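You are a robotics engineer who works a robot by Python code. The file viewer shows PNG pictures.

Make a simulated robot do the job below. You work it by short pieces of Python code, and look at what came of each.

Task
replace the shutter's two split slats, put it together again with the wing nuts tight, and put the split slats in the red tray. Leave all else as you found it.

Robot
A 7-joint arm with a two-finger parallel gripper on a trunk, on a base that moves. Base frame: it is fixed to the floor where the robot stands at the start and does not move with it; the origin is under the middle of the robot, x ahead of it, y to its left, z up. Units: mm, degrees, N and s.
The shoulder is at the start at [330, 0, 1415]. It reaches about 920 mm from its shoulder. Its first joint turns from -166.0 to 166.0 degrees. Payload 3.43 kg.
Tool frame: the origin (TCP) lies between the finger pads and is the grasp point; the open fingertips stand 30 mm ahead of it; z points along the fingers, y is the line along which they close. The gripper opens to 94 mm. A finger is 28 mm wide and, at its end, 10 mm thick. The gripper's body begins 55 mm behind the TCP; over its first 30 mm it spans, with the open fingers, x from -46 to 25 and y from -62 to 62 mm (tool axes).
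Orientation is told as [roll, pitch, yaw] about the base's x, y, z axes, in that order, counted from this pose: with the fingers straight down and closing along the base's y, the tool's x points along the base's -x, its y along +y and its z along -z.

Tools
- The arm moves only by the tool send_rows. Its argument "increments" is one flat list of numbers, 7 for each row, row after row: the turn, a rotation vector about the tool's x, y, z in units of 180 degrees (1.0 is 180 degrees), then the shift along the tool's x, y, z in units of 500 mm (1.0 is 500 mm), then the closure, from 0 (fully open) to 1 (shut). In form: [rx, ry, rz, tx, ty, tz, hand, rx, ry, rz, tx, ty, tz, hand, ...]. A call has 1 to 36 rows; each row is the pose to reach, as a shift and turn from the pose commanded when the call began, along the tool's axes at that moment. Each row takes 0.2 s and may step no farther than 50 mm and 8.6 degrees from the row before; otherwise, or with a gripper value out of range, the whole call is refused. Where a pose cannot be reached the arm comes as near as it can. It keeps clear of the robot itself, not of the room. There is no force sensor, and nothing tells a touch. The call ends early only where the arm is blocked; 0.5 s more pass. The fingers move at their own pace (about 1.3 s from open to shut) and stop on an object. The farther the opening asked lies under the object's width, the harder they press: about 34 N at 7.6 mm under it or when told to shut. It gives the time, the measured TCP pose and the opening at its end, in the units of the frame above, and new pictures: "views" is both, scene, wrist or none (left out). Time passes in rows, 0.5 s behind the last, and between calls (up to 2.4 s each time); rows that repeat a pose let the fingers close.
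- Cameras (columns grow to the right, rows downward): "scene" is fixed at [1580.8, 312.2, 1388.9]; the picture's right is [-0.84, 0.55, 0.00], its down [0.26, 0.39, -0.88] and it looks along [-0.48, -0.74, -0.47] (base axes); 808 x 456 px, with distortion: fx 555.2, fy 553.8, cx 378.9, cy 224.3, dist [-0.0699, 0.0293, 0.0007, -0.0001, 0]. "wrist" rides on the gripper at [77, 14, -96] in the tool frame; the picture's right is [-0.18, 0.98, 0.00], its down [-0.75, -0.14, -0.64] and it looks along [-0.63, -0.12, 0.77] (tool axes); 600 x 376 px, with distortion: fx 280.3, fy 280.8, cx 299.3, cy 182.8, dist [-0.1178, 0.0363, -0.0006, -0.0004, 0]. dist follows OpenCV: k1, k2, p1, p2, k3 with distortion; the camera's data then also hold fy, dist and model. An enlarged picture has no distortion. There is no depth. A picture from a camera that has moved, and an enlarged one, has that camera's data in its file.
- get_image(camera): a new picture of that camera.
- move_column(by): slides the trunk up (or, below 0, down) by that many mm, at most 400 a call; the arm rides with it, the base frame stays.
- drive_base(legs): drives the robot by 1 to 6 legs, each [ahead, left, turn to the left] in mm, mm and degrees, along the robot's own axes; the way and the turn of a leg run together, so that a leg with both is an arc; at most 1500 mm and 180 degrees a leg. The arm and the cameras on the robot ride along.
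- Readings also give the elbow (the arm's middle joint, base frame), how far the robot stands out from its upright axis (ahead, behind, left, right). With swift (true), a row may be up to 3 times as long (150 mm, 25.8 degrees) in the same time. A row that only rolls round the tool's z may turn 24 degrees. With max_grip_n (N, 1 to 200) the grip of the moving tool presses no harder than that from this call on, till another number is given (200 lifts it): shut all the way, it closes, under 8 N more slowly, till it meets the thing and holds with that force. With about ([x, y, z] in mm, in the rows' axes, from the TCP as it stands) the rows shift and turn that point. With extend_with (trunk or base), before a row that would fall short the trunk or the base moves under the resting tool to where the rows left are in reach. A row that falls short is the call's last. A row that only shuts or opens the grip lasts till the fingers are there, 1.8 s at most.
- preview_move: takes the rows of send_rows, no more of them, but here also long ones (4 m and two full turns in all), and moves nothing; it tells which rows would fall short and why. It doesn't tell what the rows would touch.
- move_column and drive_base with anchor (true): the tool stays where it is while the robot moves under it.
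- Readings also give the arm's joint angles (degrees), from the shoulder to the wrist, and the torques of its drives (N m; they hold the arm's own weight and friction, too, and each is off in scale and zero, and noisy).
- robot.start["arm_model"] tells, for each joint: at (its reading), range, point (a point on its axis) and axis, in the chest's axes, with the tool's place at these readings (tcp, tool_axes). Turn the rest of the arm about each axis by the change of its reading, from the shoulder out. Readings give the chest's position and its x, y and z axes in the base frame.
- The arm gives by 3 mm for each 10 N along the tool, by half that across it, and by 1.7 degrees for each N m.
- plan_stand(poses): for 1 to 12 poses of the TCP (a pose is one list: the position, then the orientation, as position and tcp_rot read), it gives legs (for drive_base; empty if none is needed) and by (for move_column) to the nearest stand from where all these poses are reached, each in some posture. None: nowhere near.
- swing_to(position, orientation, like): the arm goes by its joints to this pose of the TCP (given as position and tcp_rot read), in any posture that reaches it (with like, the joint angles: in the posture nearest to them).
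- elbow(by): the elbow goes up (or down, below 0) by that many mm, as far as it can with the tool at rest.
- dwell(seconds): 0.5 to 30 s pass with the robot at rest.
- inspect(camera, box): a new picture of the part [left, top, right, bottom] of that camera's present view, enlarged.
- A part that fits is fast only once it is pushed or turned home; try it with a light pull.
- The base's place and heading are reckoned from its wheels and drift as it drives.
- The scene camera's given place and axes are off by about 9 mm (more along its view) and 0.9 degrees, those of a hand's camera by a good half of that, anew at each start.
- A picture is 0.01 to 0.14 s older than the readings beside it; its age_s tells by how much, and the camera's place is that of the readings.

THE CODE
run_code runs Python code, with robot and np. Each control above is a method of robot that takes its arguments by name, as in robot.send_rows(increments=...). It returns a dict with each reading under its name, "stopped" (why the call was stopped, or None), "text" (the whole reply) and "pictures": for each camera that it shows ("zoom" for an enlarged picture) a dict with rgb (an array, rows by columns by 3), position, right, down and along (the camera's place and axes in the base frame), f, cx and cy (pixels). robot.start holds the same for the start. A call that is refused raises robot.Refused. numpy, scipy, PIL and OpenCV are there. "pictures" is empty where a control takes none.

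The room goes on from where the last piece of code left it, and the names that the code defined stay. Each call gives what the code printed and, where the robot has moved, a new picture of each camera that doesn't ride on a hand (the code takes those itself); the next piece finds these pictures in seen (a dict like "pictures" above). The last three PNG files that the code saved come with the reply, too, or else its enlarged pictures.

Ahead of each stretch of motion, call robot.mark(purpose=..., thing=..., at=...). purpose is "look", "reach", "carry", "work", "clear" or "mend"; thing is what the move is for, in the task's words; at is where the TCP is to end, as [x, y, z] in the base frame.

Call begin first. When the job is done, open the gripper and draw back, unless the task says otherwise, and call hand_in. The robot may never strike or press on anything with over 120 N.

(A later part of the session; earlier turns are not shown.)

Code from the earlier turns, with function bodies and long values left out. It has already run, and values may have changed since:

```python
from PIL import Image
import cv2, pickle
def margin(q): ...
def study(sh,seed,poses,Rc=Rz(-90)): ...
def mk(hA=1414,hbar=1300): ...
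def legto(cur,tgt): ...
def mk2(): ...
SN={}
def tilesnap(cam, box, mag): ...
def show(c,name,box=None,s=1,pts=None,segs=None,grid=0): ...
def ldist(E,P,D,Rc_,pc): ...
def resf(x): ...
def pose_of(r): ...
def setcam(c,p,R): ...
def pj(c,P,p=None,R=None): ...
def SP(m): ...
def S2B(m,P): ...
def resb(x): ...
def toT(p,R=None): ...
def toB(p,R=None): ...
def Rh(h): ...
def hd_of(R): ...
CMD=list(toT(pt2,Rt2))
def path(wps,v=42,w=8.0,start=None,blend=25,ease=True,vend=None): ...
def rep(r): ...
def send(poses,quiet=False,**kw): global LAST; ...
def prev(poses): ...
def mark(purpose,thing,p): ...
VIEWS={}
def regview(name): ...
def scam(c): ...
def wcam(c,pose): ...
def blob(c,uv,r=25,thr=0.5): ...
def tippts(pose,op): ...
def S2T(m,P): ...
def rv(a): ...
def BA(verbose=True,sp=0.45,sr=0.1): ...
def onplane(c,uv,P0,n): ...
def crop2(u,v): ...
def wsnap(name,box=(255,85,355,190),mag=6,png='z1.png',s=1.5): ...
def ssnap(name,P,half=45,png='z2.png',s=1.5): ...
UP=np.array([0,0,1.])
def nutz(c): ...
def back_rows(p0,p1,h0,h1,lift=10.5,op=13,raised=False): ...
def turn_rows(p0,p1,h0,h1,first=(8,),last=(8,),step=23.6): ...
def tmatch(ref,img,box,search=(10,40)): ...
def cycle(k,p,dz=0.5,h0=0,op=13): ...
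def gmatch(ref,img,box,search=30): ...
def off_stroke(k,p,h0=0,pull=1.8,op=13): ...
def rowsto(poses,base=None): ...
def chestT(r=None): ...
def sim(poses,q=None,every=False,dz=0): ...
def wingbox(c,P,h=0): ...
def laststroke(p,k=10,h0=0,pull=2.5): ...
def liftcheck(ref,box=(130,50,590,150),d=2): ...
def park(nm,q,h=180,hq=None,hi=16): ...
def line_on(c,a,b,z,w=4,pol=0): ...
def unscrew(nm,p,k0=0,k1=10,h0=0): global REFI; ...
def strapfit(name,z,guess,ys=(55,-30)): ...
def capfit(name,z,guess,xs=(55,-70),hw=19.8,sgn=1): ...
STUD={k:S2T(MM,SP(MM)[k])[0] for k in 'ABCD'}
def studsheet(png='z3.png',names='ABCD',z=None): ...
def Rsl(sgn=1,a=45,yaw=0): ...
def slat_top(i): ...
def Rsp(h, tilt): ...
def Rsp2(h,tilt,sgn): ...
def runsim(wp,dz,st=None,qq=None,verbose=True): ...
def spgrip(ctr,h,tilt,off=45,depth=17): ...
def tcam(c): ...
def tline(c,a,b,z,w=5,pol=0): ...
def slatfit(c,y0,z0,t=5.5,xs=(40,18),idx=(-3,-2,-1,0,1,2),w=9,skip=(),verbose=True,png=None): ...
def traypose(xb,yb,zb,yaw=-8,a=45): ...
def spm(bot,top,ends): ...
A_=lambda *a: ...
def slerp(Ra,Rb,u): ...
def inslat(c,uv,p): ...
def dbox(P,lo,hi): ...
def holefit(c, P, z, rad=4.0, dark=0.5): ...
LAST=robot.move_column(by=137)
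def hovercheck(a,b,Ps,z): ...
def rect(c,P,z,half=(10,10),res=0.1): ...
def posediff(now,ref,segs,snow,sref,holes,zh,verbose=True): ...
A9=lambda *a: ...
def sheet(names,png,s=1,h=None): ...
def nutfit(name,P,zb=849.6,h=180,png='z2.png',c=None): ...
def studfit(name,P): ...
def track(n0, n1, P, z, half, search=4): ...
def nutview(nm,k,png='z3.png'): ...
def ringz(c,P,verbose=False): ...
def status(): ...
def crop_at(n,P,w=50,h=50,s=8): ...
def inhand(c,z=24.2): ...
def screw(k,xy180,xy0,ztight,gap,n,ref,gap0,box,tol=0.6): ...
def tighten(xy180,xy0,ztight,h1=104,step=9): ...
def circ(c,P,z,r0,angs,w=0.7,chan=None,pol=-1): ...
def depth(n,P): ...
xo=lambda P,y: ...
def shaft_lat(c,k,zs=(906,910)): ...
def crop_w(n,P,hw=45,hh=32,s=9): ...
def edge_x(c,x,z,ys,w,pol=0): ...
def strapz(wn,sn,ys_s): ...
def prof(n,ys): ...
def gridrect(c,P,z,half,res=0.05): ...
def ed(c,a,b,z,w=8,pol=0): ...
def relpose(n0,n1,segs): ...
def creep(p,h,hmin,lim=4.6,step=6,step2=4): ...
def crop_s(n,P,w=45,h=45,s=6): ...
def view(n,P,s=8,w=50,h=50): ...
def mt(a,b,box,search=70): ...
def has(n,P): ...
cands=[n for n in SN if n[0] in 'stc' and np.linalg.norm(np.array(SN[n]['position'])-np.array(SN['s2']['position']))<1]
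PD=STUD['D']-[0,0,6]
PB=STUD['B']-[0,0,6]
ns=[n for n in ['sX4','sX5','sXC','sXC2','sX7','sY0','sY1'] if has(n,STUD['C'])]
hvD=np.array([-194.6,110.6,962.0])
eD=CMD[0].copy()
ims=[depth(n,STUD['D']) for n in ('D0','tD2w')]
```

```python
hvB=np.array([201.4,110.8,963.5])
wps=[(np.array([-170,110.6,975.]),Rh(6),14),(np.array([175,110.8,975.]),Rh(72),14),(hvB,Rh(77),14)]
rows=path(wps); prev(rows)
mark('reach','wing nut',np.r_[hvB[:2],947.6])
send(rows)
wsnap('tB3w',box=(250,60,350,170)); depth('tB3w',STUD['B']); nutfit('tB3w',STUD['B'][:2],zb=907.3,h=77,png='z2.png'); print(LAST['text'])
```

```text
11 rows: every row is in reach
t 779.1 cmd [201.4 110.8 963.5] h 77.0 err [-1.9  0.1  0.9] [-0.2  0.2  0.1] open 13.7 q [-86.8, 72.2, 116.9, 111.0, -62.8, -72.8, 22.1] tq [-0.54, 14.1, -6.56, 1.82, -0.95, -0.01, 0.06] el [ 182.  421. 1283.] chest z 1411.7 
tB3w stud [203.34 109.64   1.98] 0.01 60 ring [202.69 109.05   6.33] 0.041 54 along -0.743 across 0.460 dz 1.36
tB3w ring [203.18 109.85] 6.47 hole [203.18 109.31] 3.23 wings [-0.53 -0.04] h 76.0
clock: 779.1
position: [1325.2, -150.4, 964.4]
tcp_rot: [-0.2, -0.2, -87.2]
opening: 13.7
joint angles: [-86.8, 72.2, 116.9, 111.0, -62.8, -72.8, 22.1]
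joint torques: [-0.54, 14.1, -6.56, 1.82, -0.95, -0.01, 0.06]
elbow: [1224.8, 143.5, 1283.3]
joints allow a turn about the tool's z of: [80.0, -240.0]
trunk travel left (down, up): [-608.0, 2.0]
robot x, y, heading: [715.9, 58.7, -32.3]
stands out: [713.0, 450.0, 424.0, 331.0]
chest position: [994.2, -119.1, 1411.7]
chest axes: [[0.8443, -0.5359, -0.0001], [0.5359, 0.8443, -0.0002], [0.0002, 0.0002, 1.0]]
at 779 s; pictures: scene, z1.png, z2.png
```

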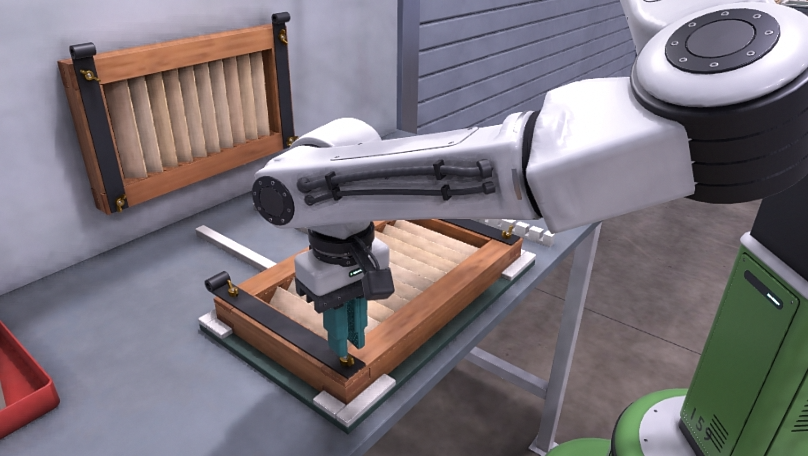

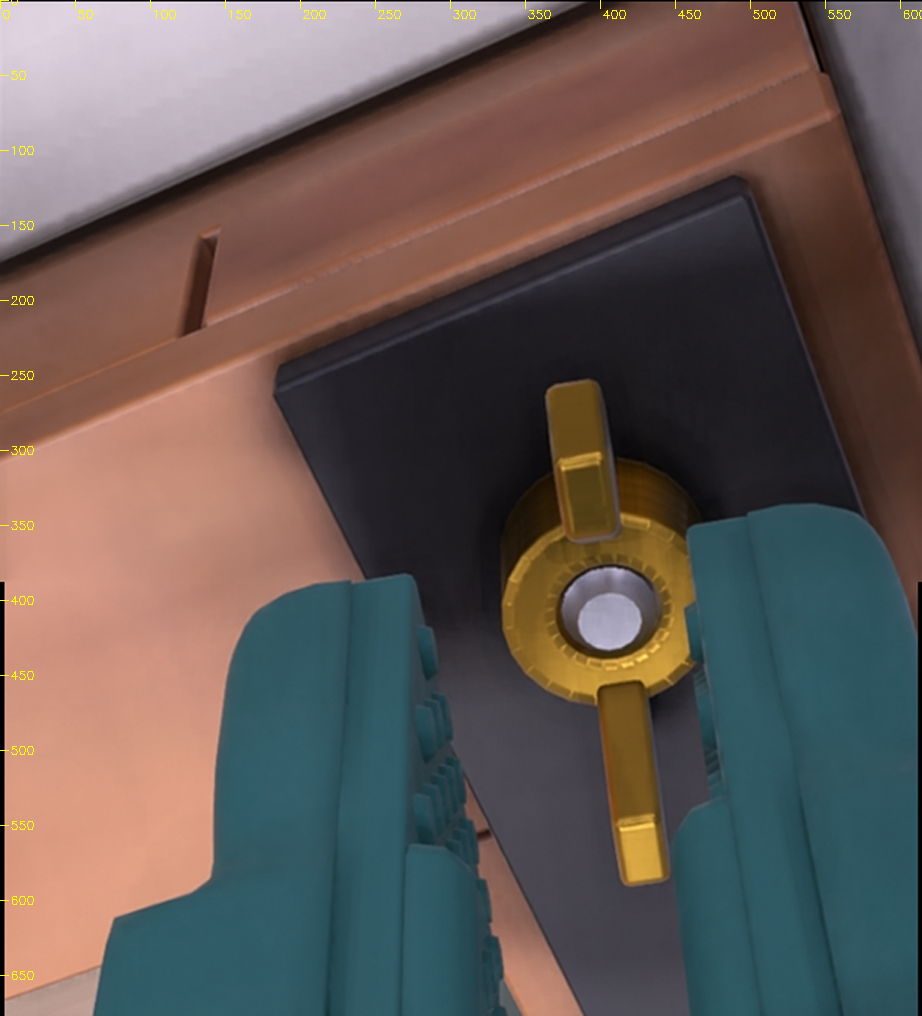

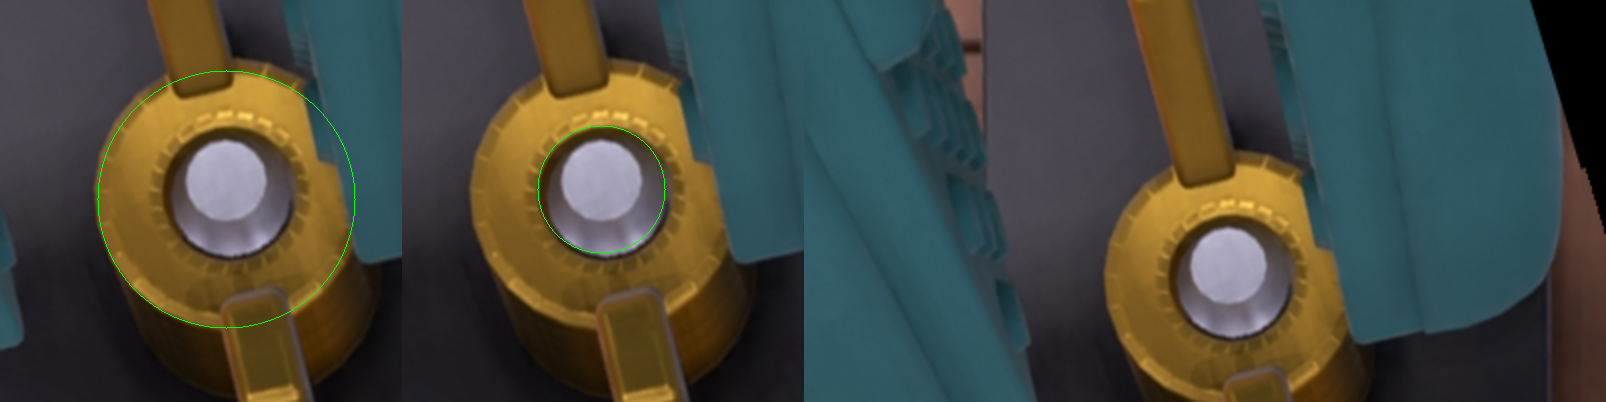

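```python
gB=np.array([202.7,110.0,947.6])
mark('reach','wing nut',gB)
send([(gB+8*UP,Rh(76.3),13),(gB+2*UP,Rh(76.3),13),(gB,Rh(76.3),13),(gB,Rh(76.3),0)],quiet=True); status()
wsnap('tB4w',png='z1.png'); print(inhand(SN['tB4w']))
mark('work','wing nut',gB)
send([(gB,Rh(80),0),(gB,Rh(84),0)],quiet=True); status()
cs=nutview('tB4','B',png='z3.png')
```

```text
h cmd 76.3 lag 0.2 open 2.6 j7 0.13 err [-0.1 -0.2  1. ] q7 23.6
14.3
h cmd 84.0 lag -1.8 open 4.5 j7 -0.85 err [-0.3 -0.4  1. ] q7 18.2
at 781 s; pictures: scene, z1.png, z3.png
```

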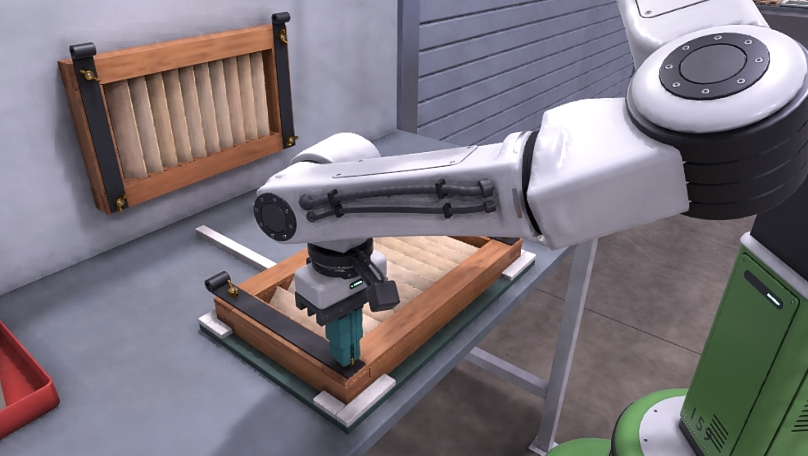

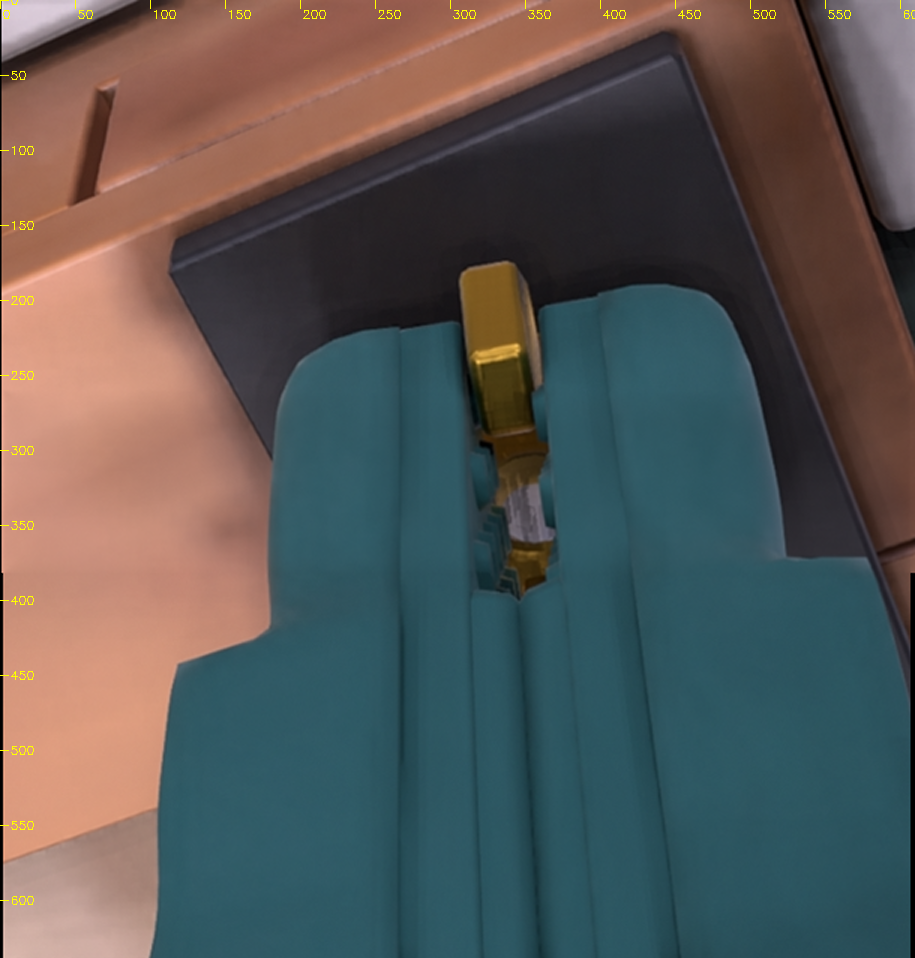

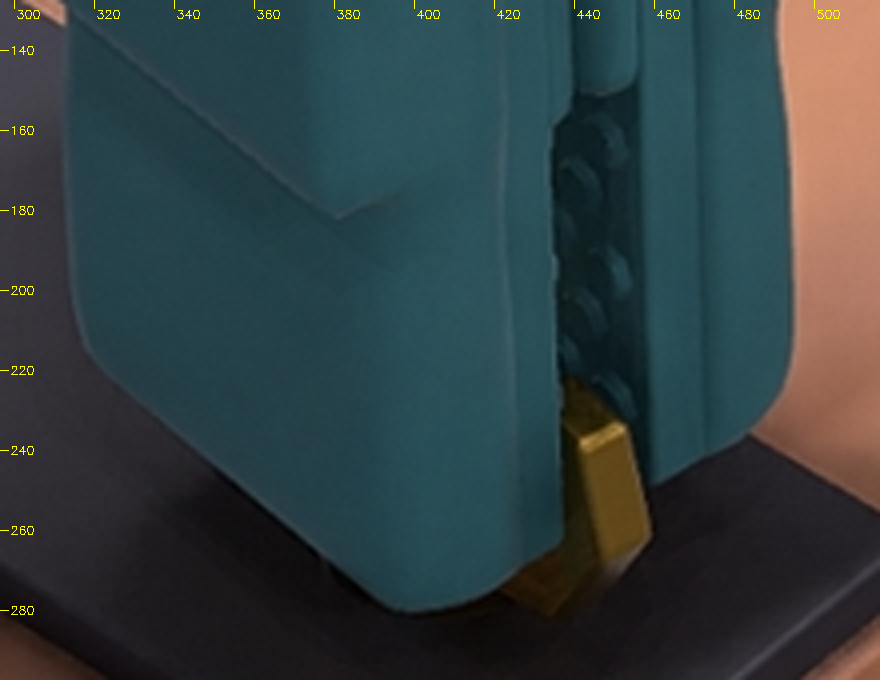

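```python
h=84
while h<100 and LAST['opening']<6.5:
    send([(gB,Rh(h+2),0),(gB,Rh(h+4),0)],quiet=True); h+=4; status()
    if LAST['opening']<3.0: break
wsnap('tB5w',png='z1.png'); cs=nutview('tB5','B',png='z3.png')
```

```text
h cmd 88.0 lag -1.7 open 5.8 j7 -0.91 err [-0.3 -0.6  0.9] q7 14.7
h cmd 92.0 lag -2.0 open 7.9 j7 -0.89 err [-1.6  0.9  2.6] q7 11.4
at 783 s; pictures: scene, z1.png, z3.png
```

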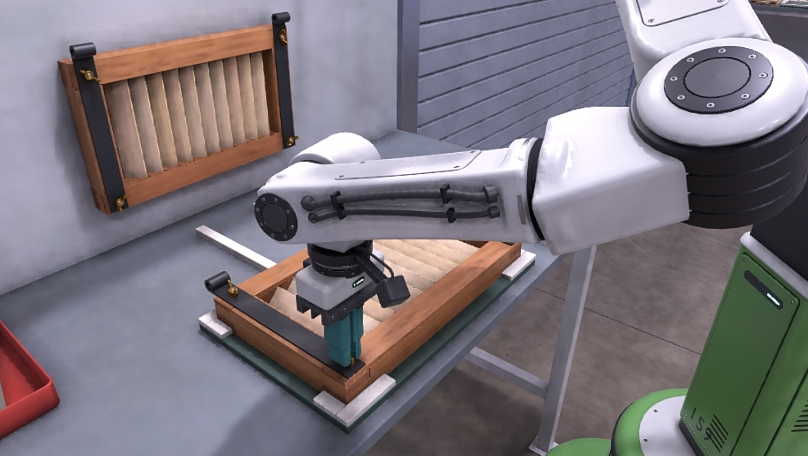

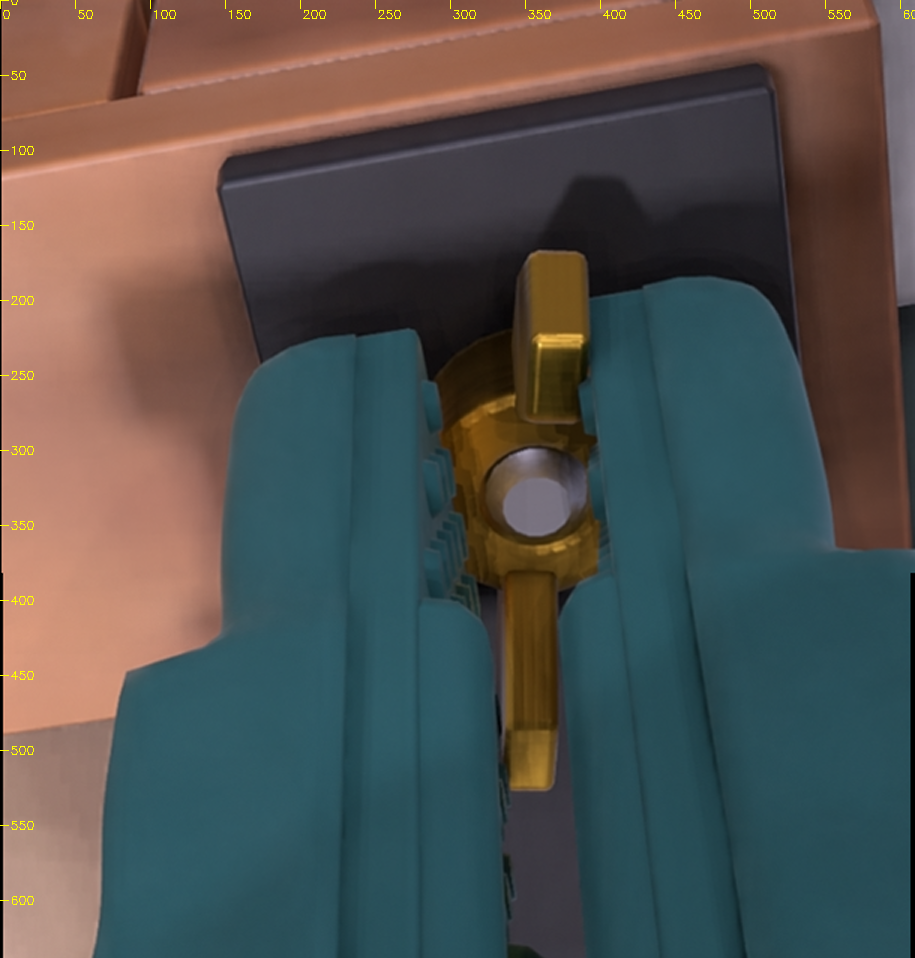

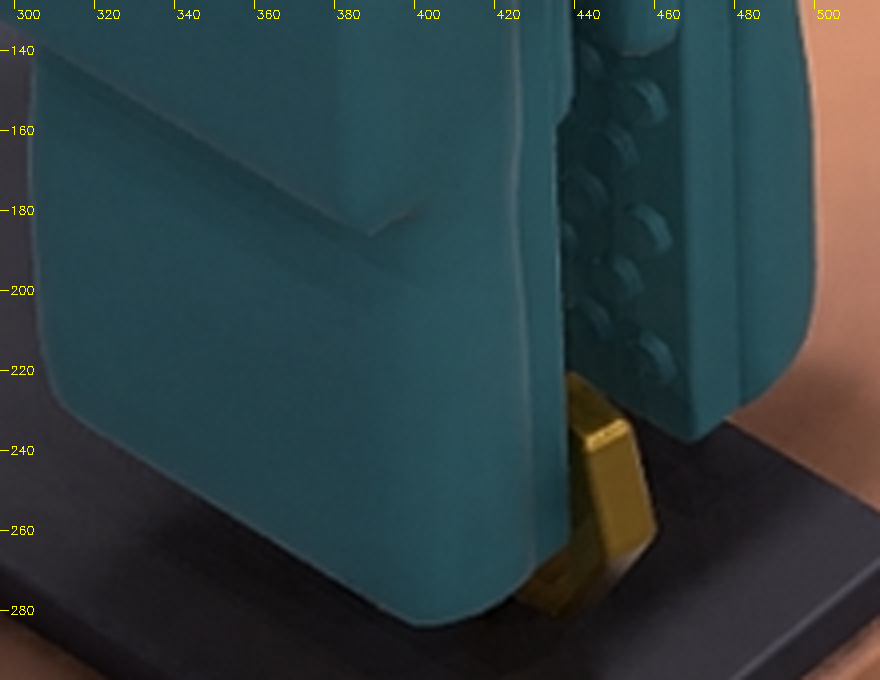

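```python
def wingang(n,P,z=922.6):
    c=wcam(SN[n],VIEWS[n]['read']) ; return c
mark('work','wing nut',gB)
r=robot.dwell(seconds=3); LAST=r; status()
wsnap('tB6w',png=None); cs=nutview('tB6','B',png=None)
sheet([crop_s(n,STUD['B']+[3,14,4],w=30,h=40,s=8) for n in ['cB3','tB4','tB5','tB6']],'z3.png',1)
sheet(['tB5w','tB6w'],'z1.png',1.2)
```

```text
h cmd 92.0 lag -1.8 open 6.8 j7 -0.78 err [-1.6  0.9  2.5] q7 11.2
at 786 s; pictures: scene, z3.png, z1.png
```

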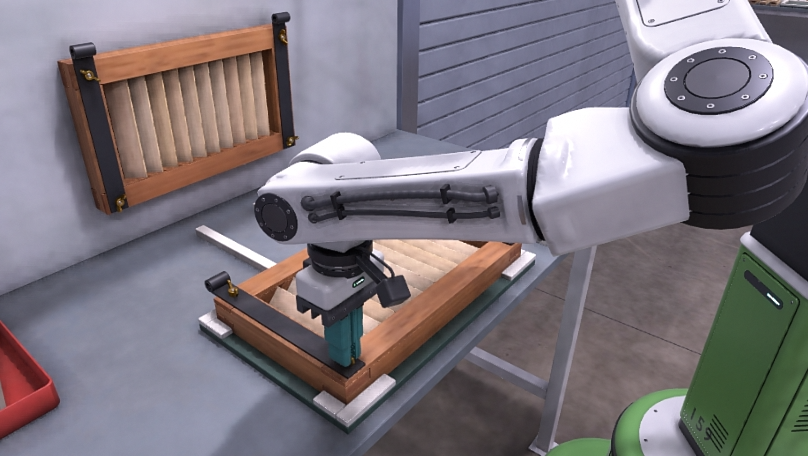

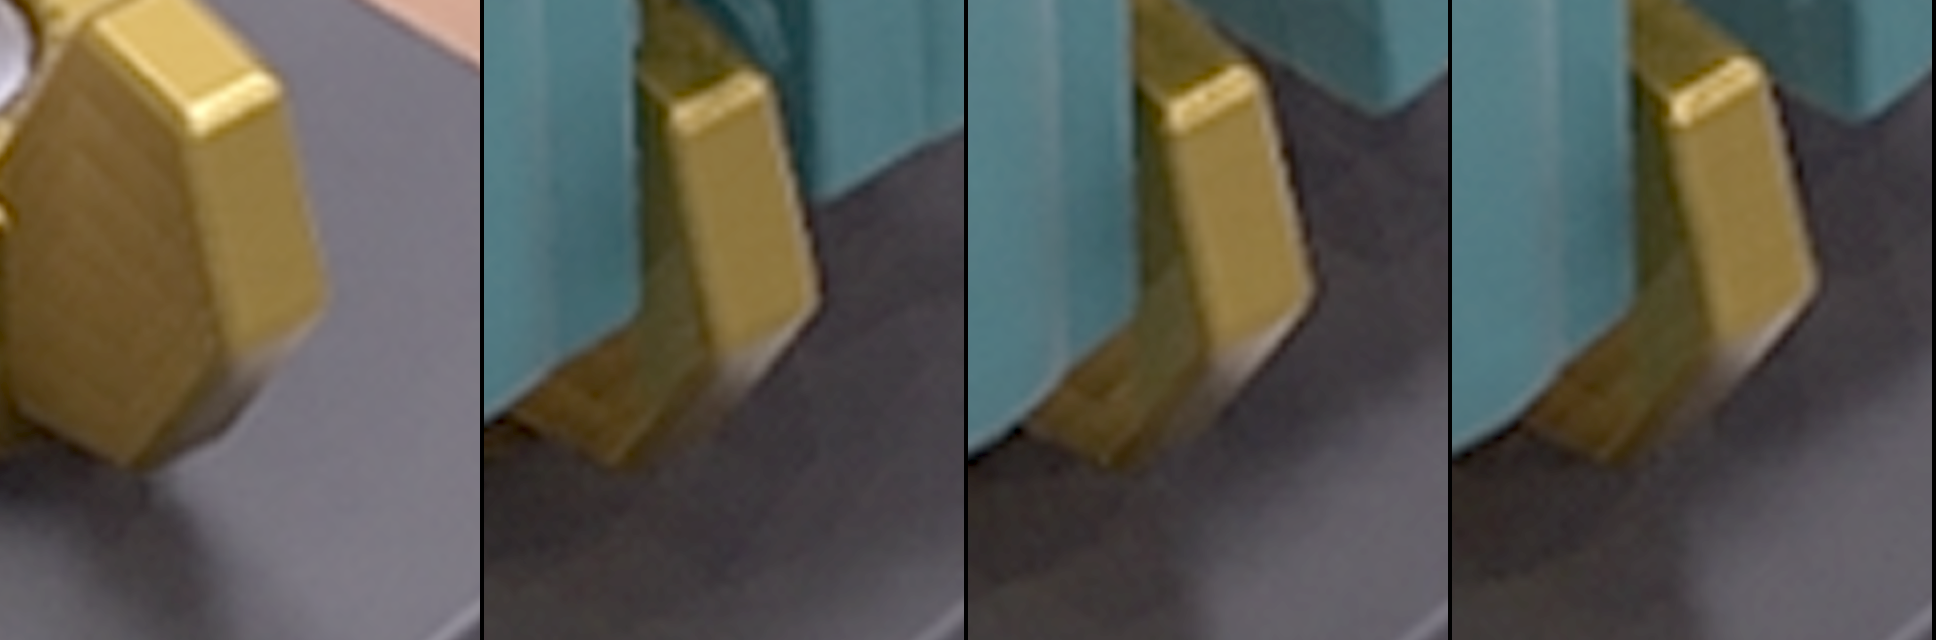

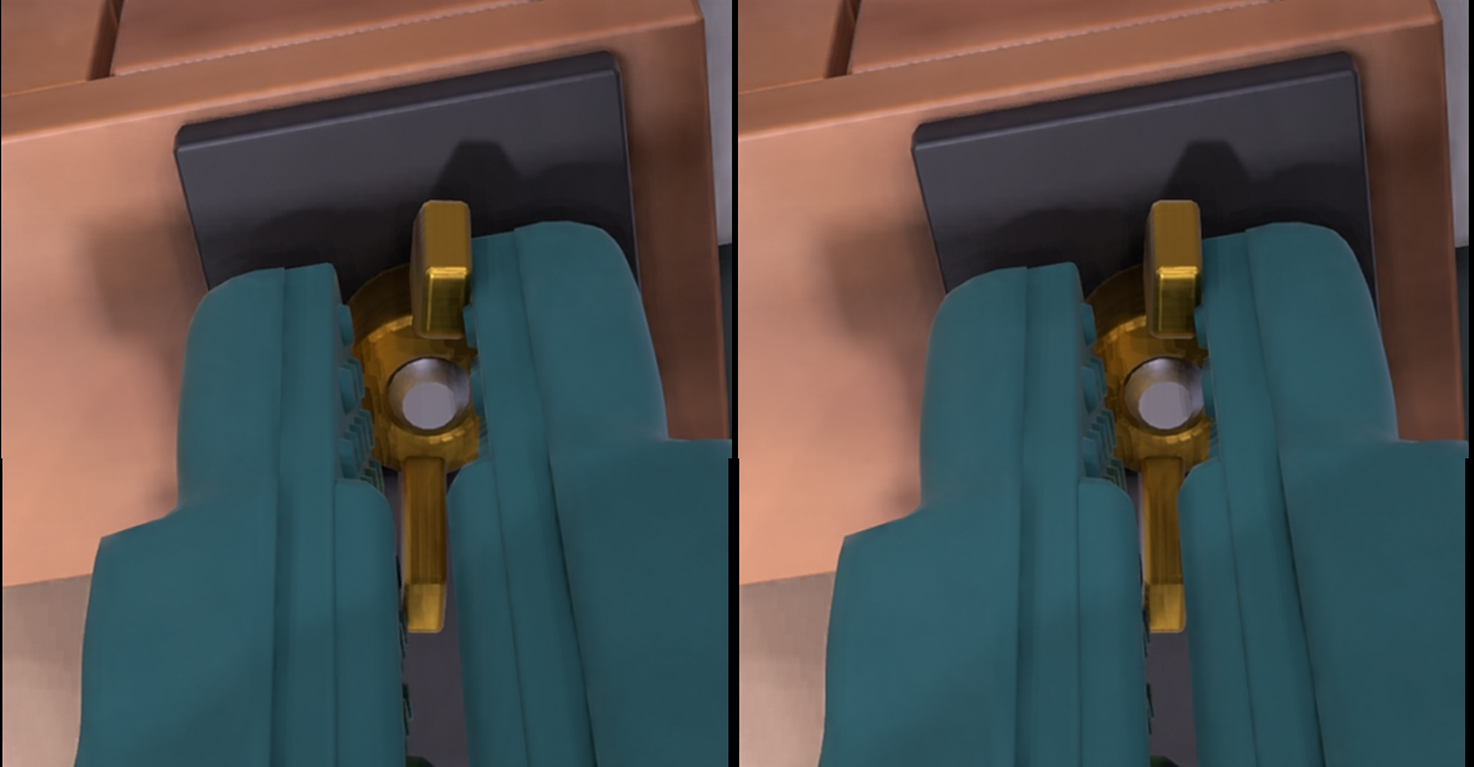

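```python
def ease(p,h,rate,secs):
    n=int(secs/0.2); send([(p,Rh(h+rate*0.2*(i+1)),0) for i in range(n)],quiet=True); status(); return h+rate*0.2*n
mark('work','wing nut',gB)
hB=ease(gB,92,1.6,4)
if LAST['opening']<8.5: hB=ease(gB,hB,2.0,3)
wsnap('tB7w',png='z1.png');
```

```text
h cmd 98.4 lag -1.6 open 7.5 j7 -0.76 err [-1.4  0.8  2.5] q7 5.5
h cmd 104.4 lag -1.7 open 6.7 j7 -0.71 err [-1.1  1.   2.6] q7 0.7
at 793 s; pictures: scene, z1.png
```

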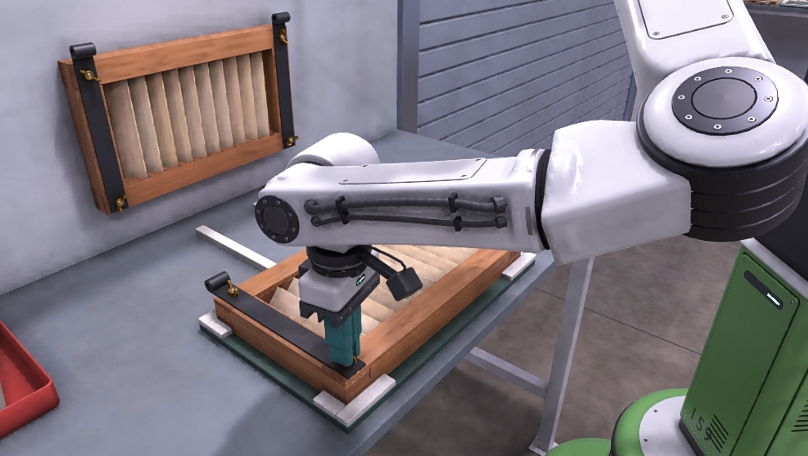

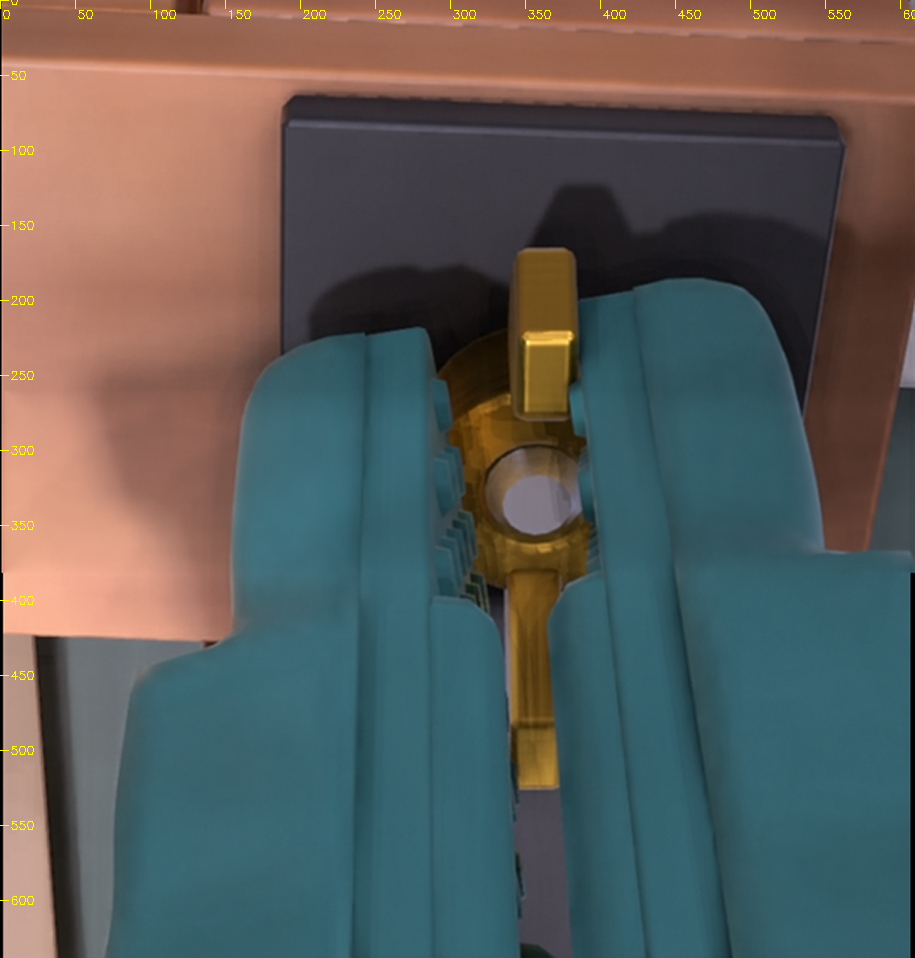

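```python
mark('work','wing nut',gB)
hB=ease(gB,hB,4,2.4)
if LAST['opening']<8: hB=ease(gB,hB,9,1.6)
if LAST['opening']<7: hB=ease(gB,hB,20,1.2)
wsnap('tB8w',png='z1.png'); print(hB)
```

```text
h cmd 113.2 lag -1.6 open 2.6 j7 -0.60 err [-1.4 -0.6  1.1] q7 -7.0
h cmd 127.6 lag -1.0 open 2.7 j7 -0.38 err [-1.2 -0.4  1.1] q7 -19.9
h cmd 147.6 lag -0.5 open 2.4 j7 -0.23 err [ 0.  -0.1  2. ] q7 -37.3
147.60000000000002
at 799 s; pictures: scene, z1.png
```

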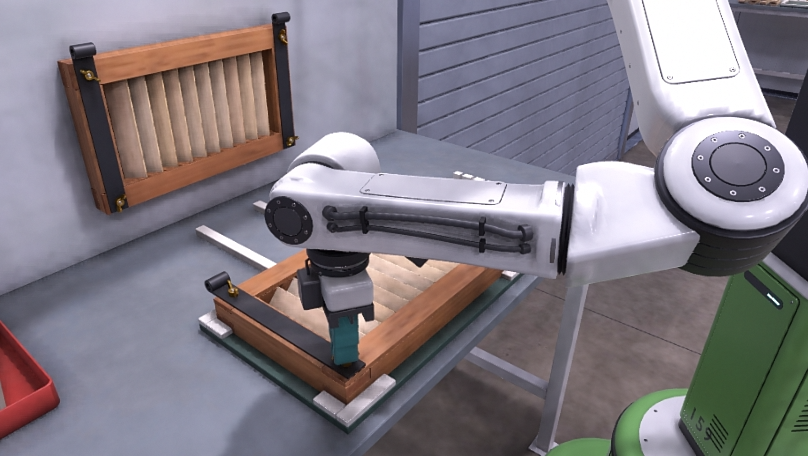

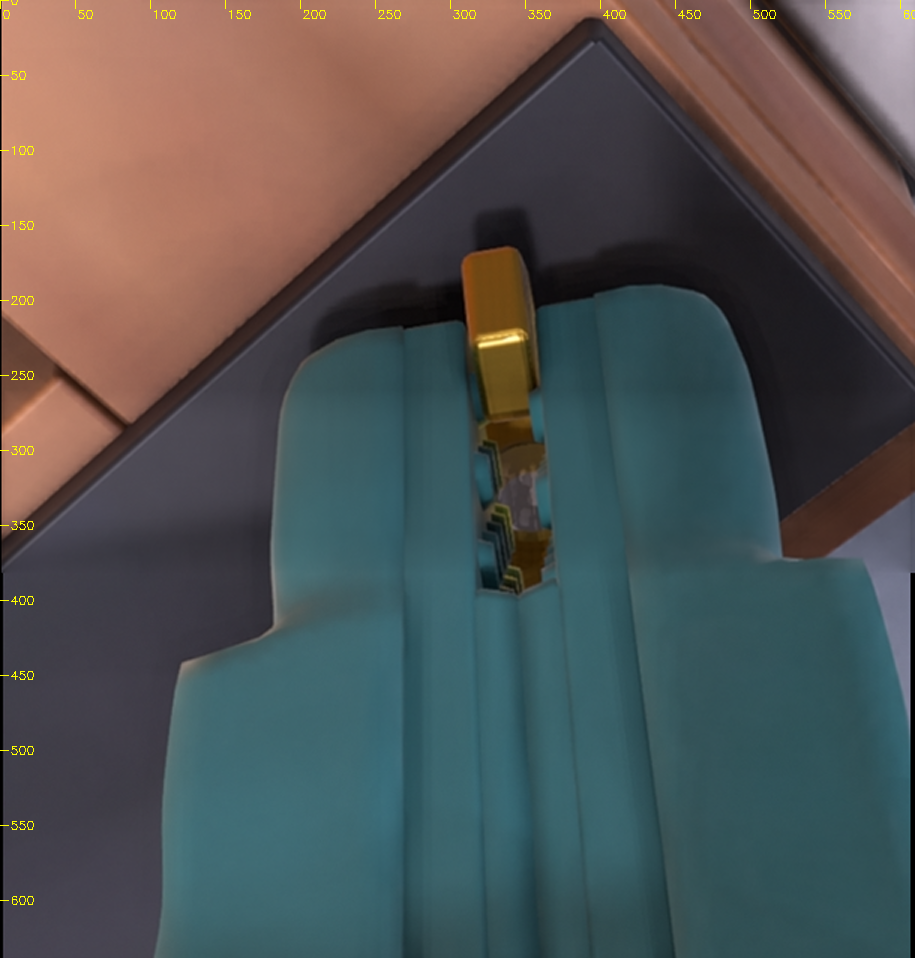

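```python
gB2=np.array([202.2,110.5,947.7])
mark('work','wing nut',gB2)
rows=turn_rows(gB,gB2,hB,205); prev(rows)
send(rows,quiet=True); status()
send([(gB2,Rh(h),0) for h in (199,191,185,180,176,173)],quiet=True); status()
wsnap('tB9w',png='z1.png');
```

```text
4 rows: every row is in reach
h cmd -155.0 lag -0.1 open 2.3 j7 0.06 err [-0.7  0.8  2.2] q7 -84.3
h cmd 173.0 lag 0.7 open 2.3 j7 0.11 err [1.  0.1 2. ] q7 -59.3
at 801 s; pictures: scene, z1.png
```

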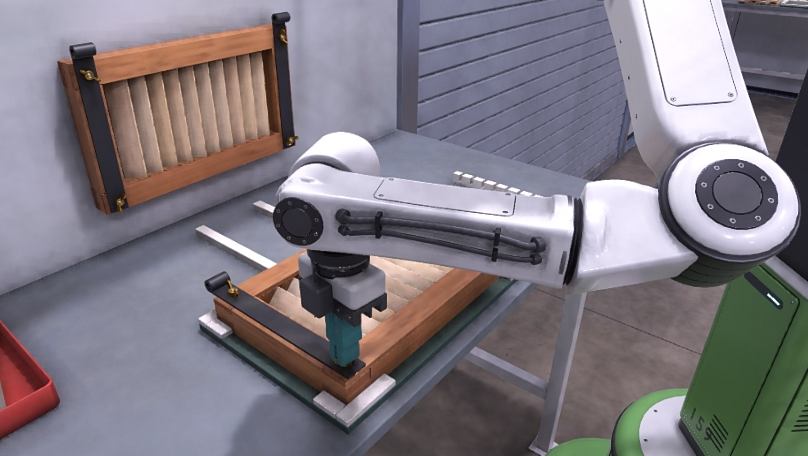

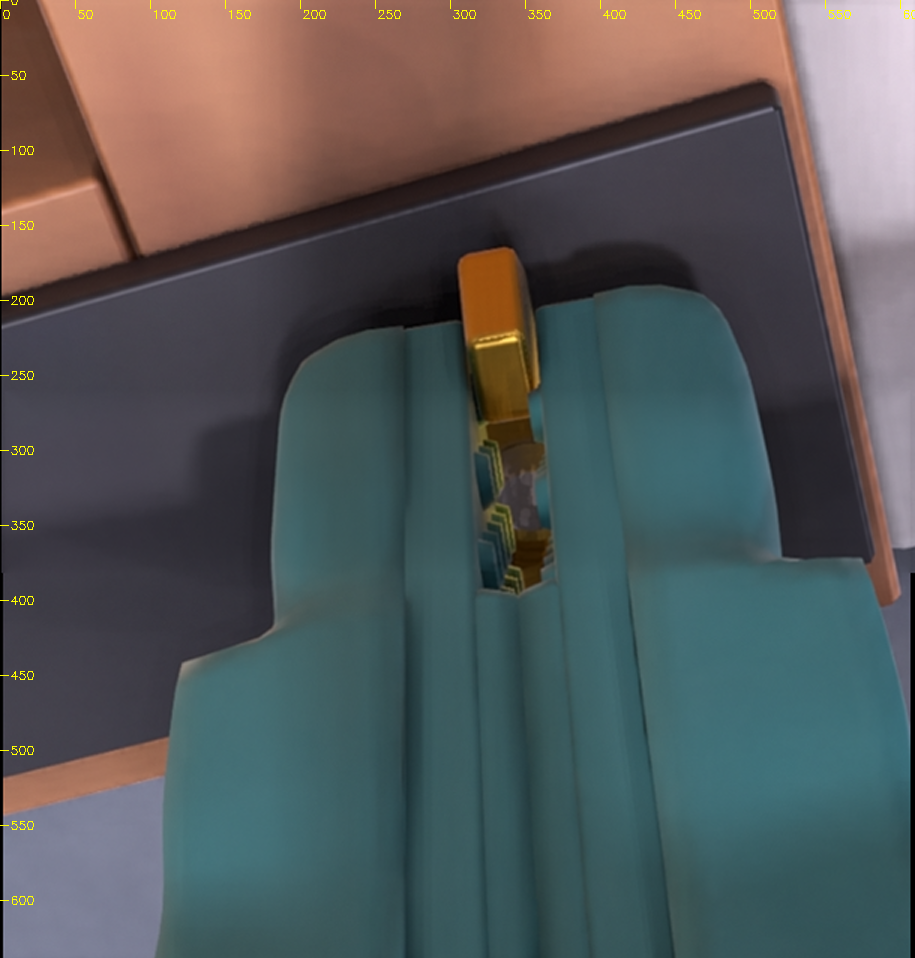

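```python
hv=gB2+15.5*UP
mark('look','wing nut',hv)
send([(gB2,Rh(179.5),0),(gB2,Rh(179.5),15),(gB2+6*UP,Rh(179.5),16),(hv,Rh(179.5),16)])
wsnap('tB10w',box=(250,60,350,170)); Image.fromarray(depth('tB10w',STUD['B'])).save('z2.png')
nutview('tB10','B',png=None)
a=view('s2',STUD['B']); b=view('tB10',STUD['B']); im=np.hstack([a,b])
for y in range(0,800,50): cv2.putText(im,str(y),(0,y),0,0.45,(255,255,0),1)
Image.fromarray(im).save('z3.png')
```

```text
t 803.3 cmd [202.2 110.5 963.2] h 179.5 err [ 0.3 -0.4  2.9] [ 0.2 -0.1  0.1] open 15.4 q [-98.5, 50.6, 103.4, 112.3, -48.8, -94.4, -64.7] tq [-0.28, 10.7, -5.65, 2.68, -0.95, -0.03, 0.13] el [  94.  423. 1174.] chest z 1412.1 
tB10w stud [201.56 111.57   1.96] 0.01 60 ring [202.25 111.5    6.74] 0.011 64 along -0.701 across 0.018 dz 1.29
at 803 s; pictures: scene, z1.png, z2.png, z3.png
```

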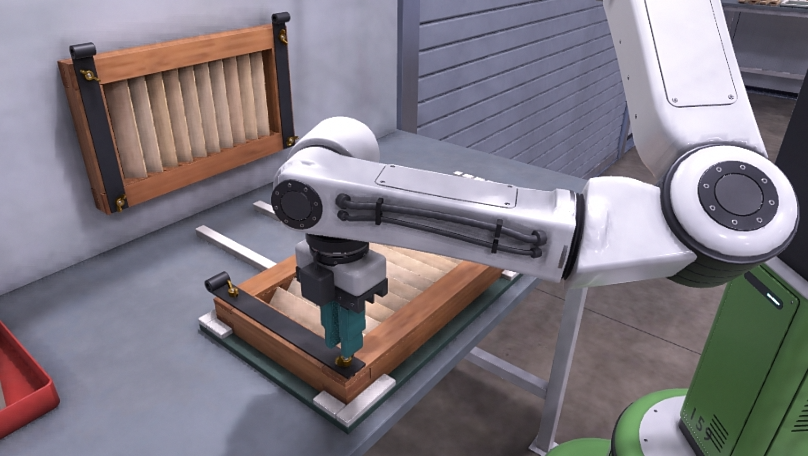

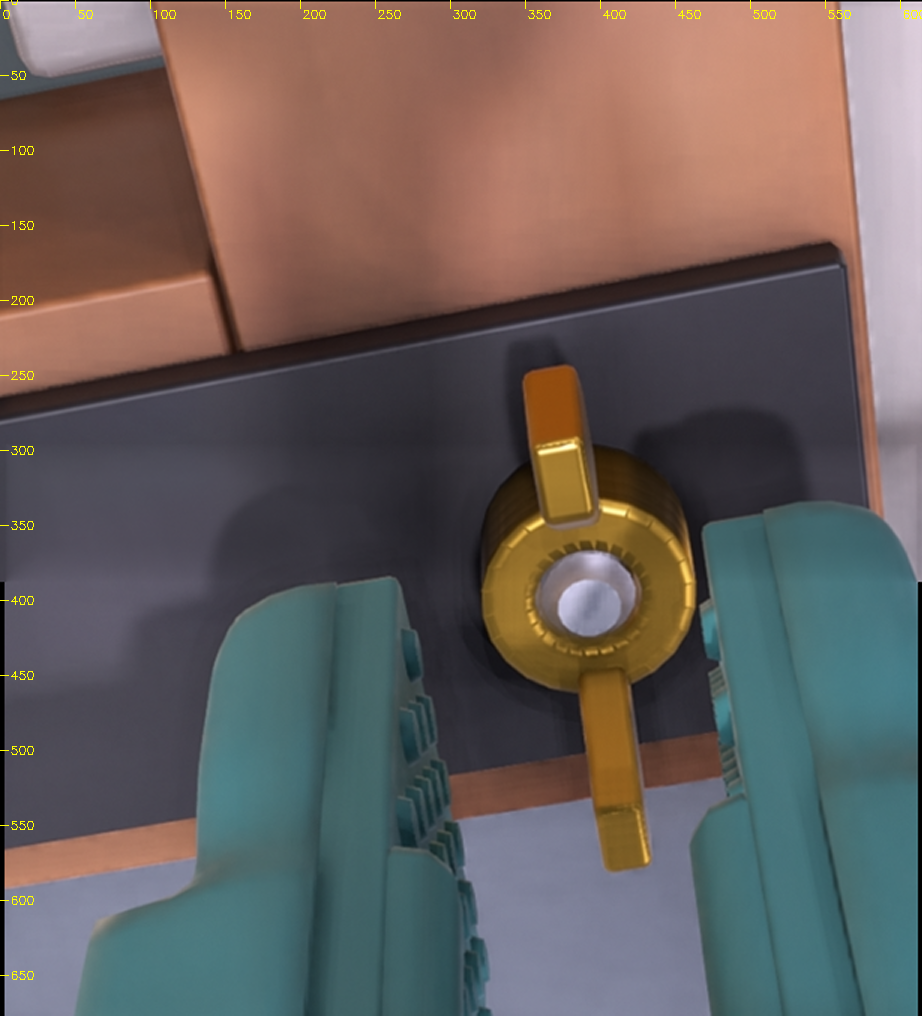

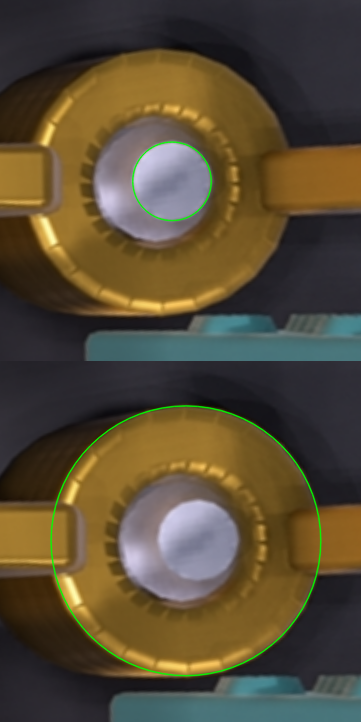

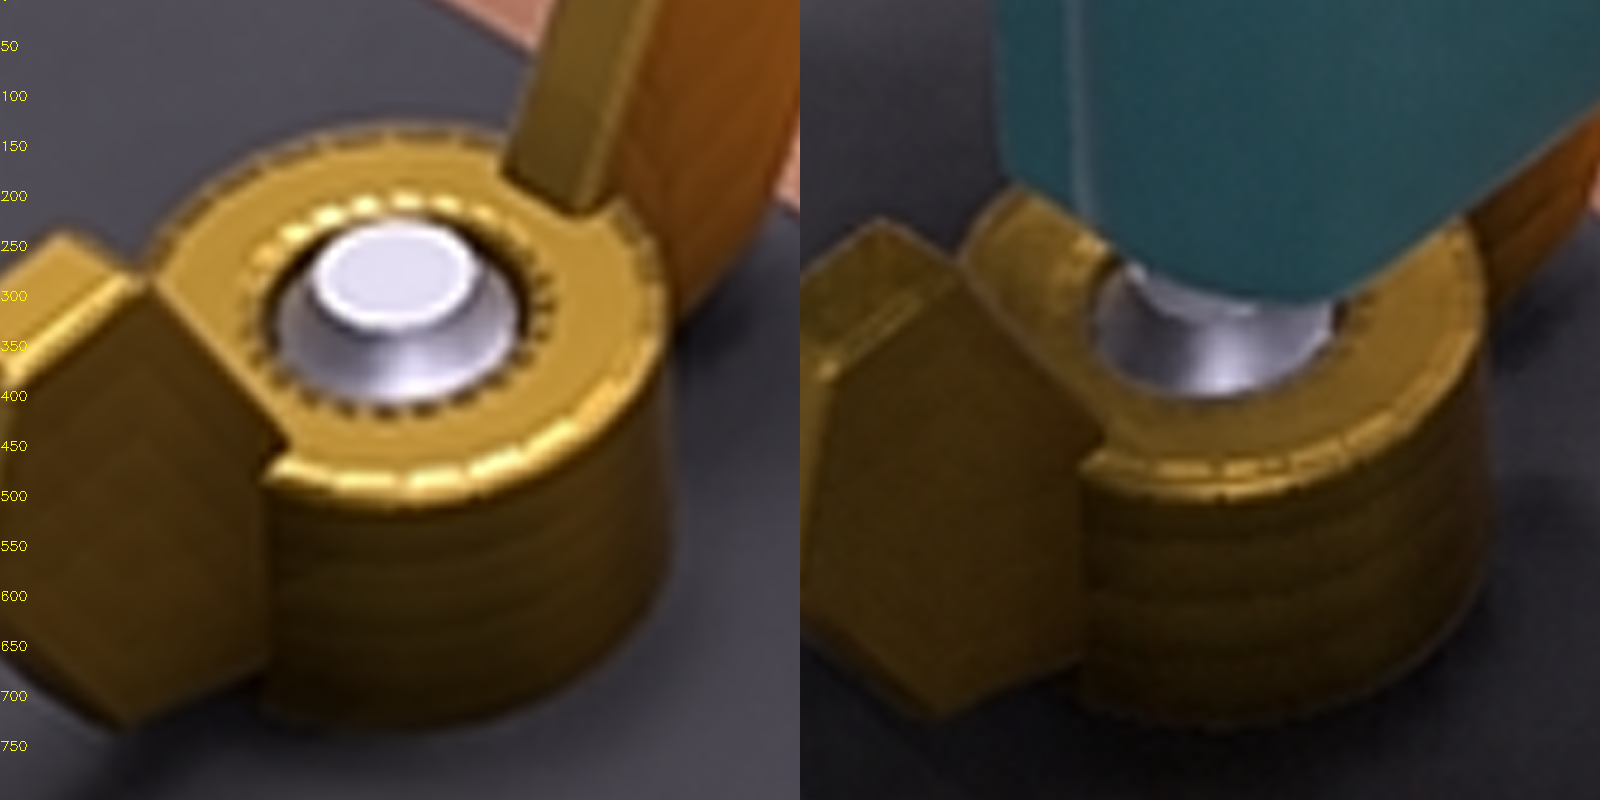

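```python
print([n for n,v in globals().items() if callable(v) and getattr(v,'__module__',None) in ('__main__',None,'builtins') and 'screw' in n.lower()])
xyB180=np.array([202.2,111.4]); xyB0=np.array([201.2,110.3])
p0=CMD[0].copy(); hv0=np.r_[xyB0,961.5]
n=int(np.ceil((179.5-16)/23.6))
rows=[(p0+(hv0-p0)*a/179.5,Rh(179.5-a),14) for a in list(np.linspace(8,171.5,n+1))+[179.5]]
prev(rows)
mark('mend','wing nut',np.r_[xyB0,947.6])
send(rows)
wsnap('tB11w',box=(250,60,350,170)); Image.fromarray(depth('tB11w',STUD['B'])).save('z2.png'); print(LAST['text'])
```

```text
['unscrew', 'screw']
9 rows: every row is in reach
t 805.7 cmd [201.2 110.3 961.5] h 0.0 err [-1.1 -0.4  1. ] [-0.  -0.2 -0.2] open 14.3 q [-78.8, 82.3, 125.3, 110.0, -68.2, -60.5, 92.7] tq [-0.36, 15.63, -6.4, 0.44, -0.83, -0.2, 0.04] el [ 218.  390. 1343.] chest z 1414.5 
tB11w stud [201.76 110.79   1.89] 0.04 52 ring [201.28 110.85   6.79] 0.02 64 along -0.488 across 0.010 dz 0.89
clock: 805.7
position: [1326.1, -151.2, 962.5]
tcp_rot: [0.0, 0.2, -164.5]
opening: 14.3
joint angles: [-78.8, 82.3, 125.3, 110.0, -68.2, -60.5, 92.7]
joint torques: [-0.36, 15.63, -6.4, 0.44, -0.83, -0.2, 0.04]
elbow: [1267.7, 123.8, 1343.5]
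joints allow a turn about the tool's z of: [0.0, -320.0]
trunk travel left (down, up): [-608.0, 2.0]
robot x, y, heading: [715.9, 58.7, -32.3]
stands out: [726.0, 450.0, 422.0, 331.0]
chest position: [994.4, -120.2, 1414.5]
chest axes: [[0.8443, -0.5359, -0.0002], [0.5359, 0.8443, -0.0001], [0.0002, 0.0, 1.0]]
at 806 s; pictures: scene, z1.png, z2.png
```

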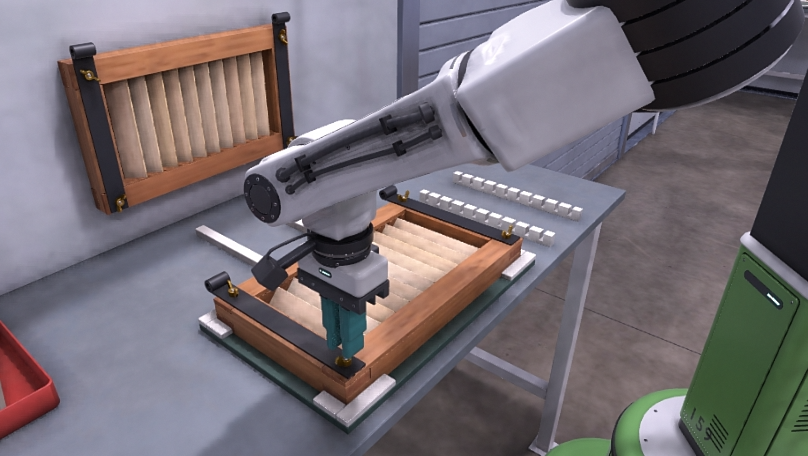

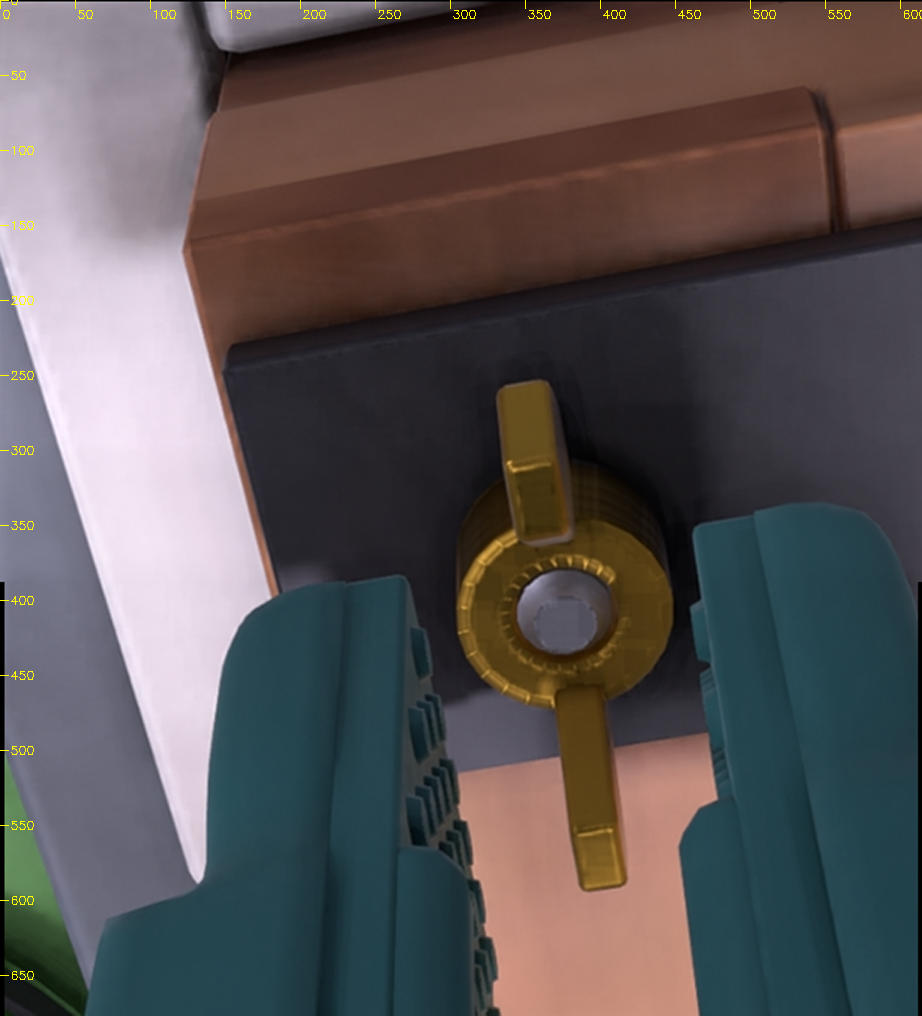

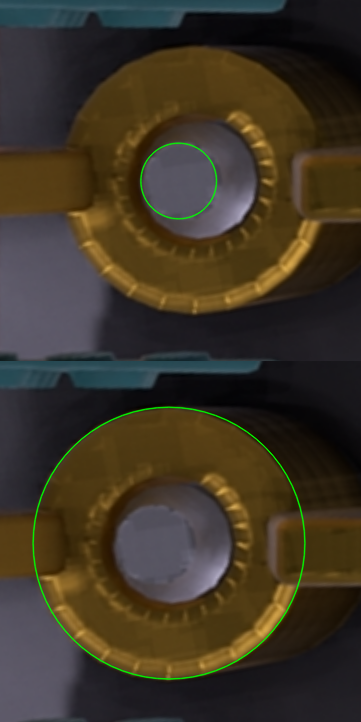

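```python
sheet([gridrect(wcam(SN[n],VIEWS[n]['cmd']),np.array([208,115.]),905,half=(22,25),res=0.06) for n in ('B0','tB11w')],'z1.png',1)
```

```text
at 806 s; pictures: z1.png
```

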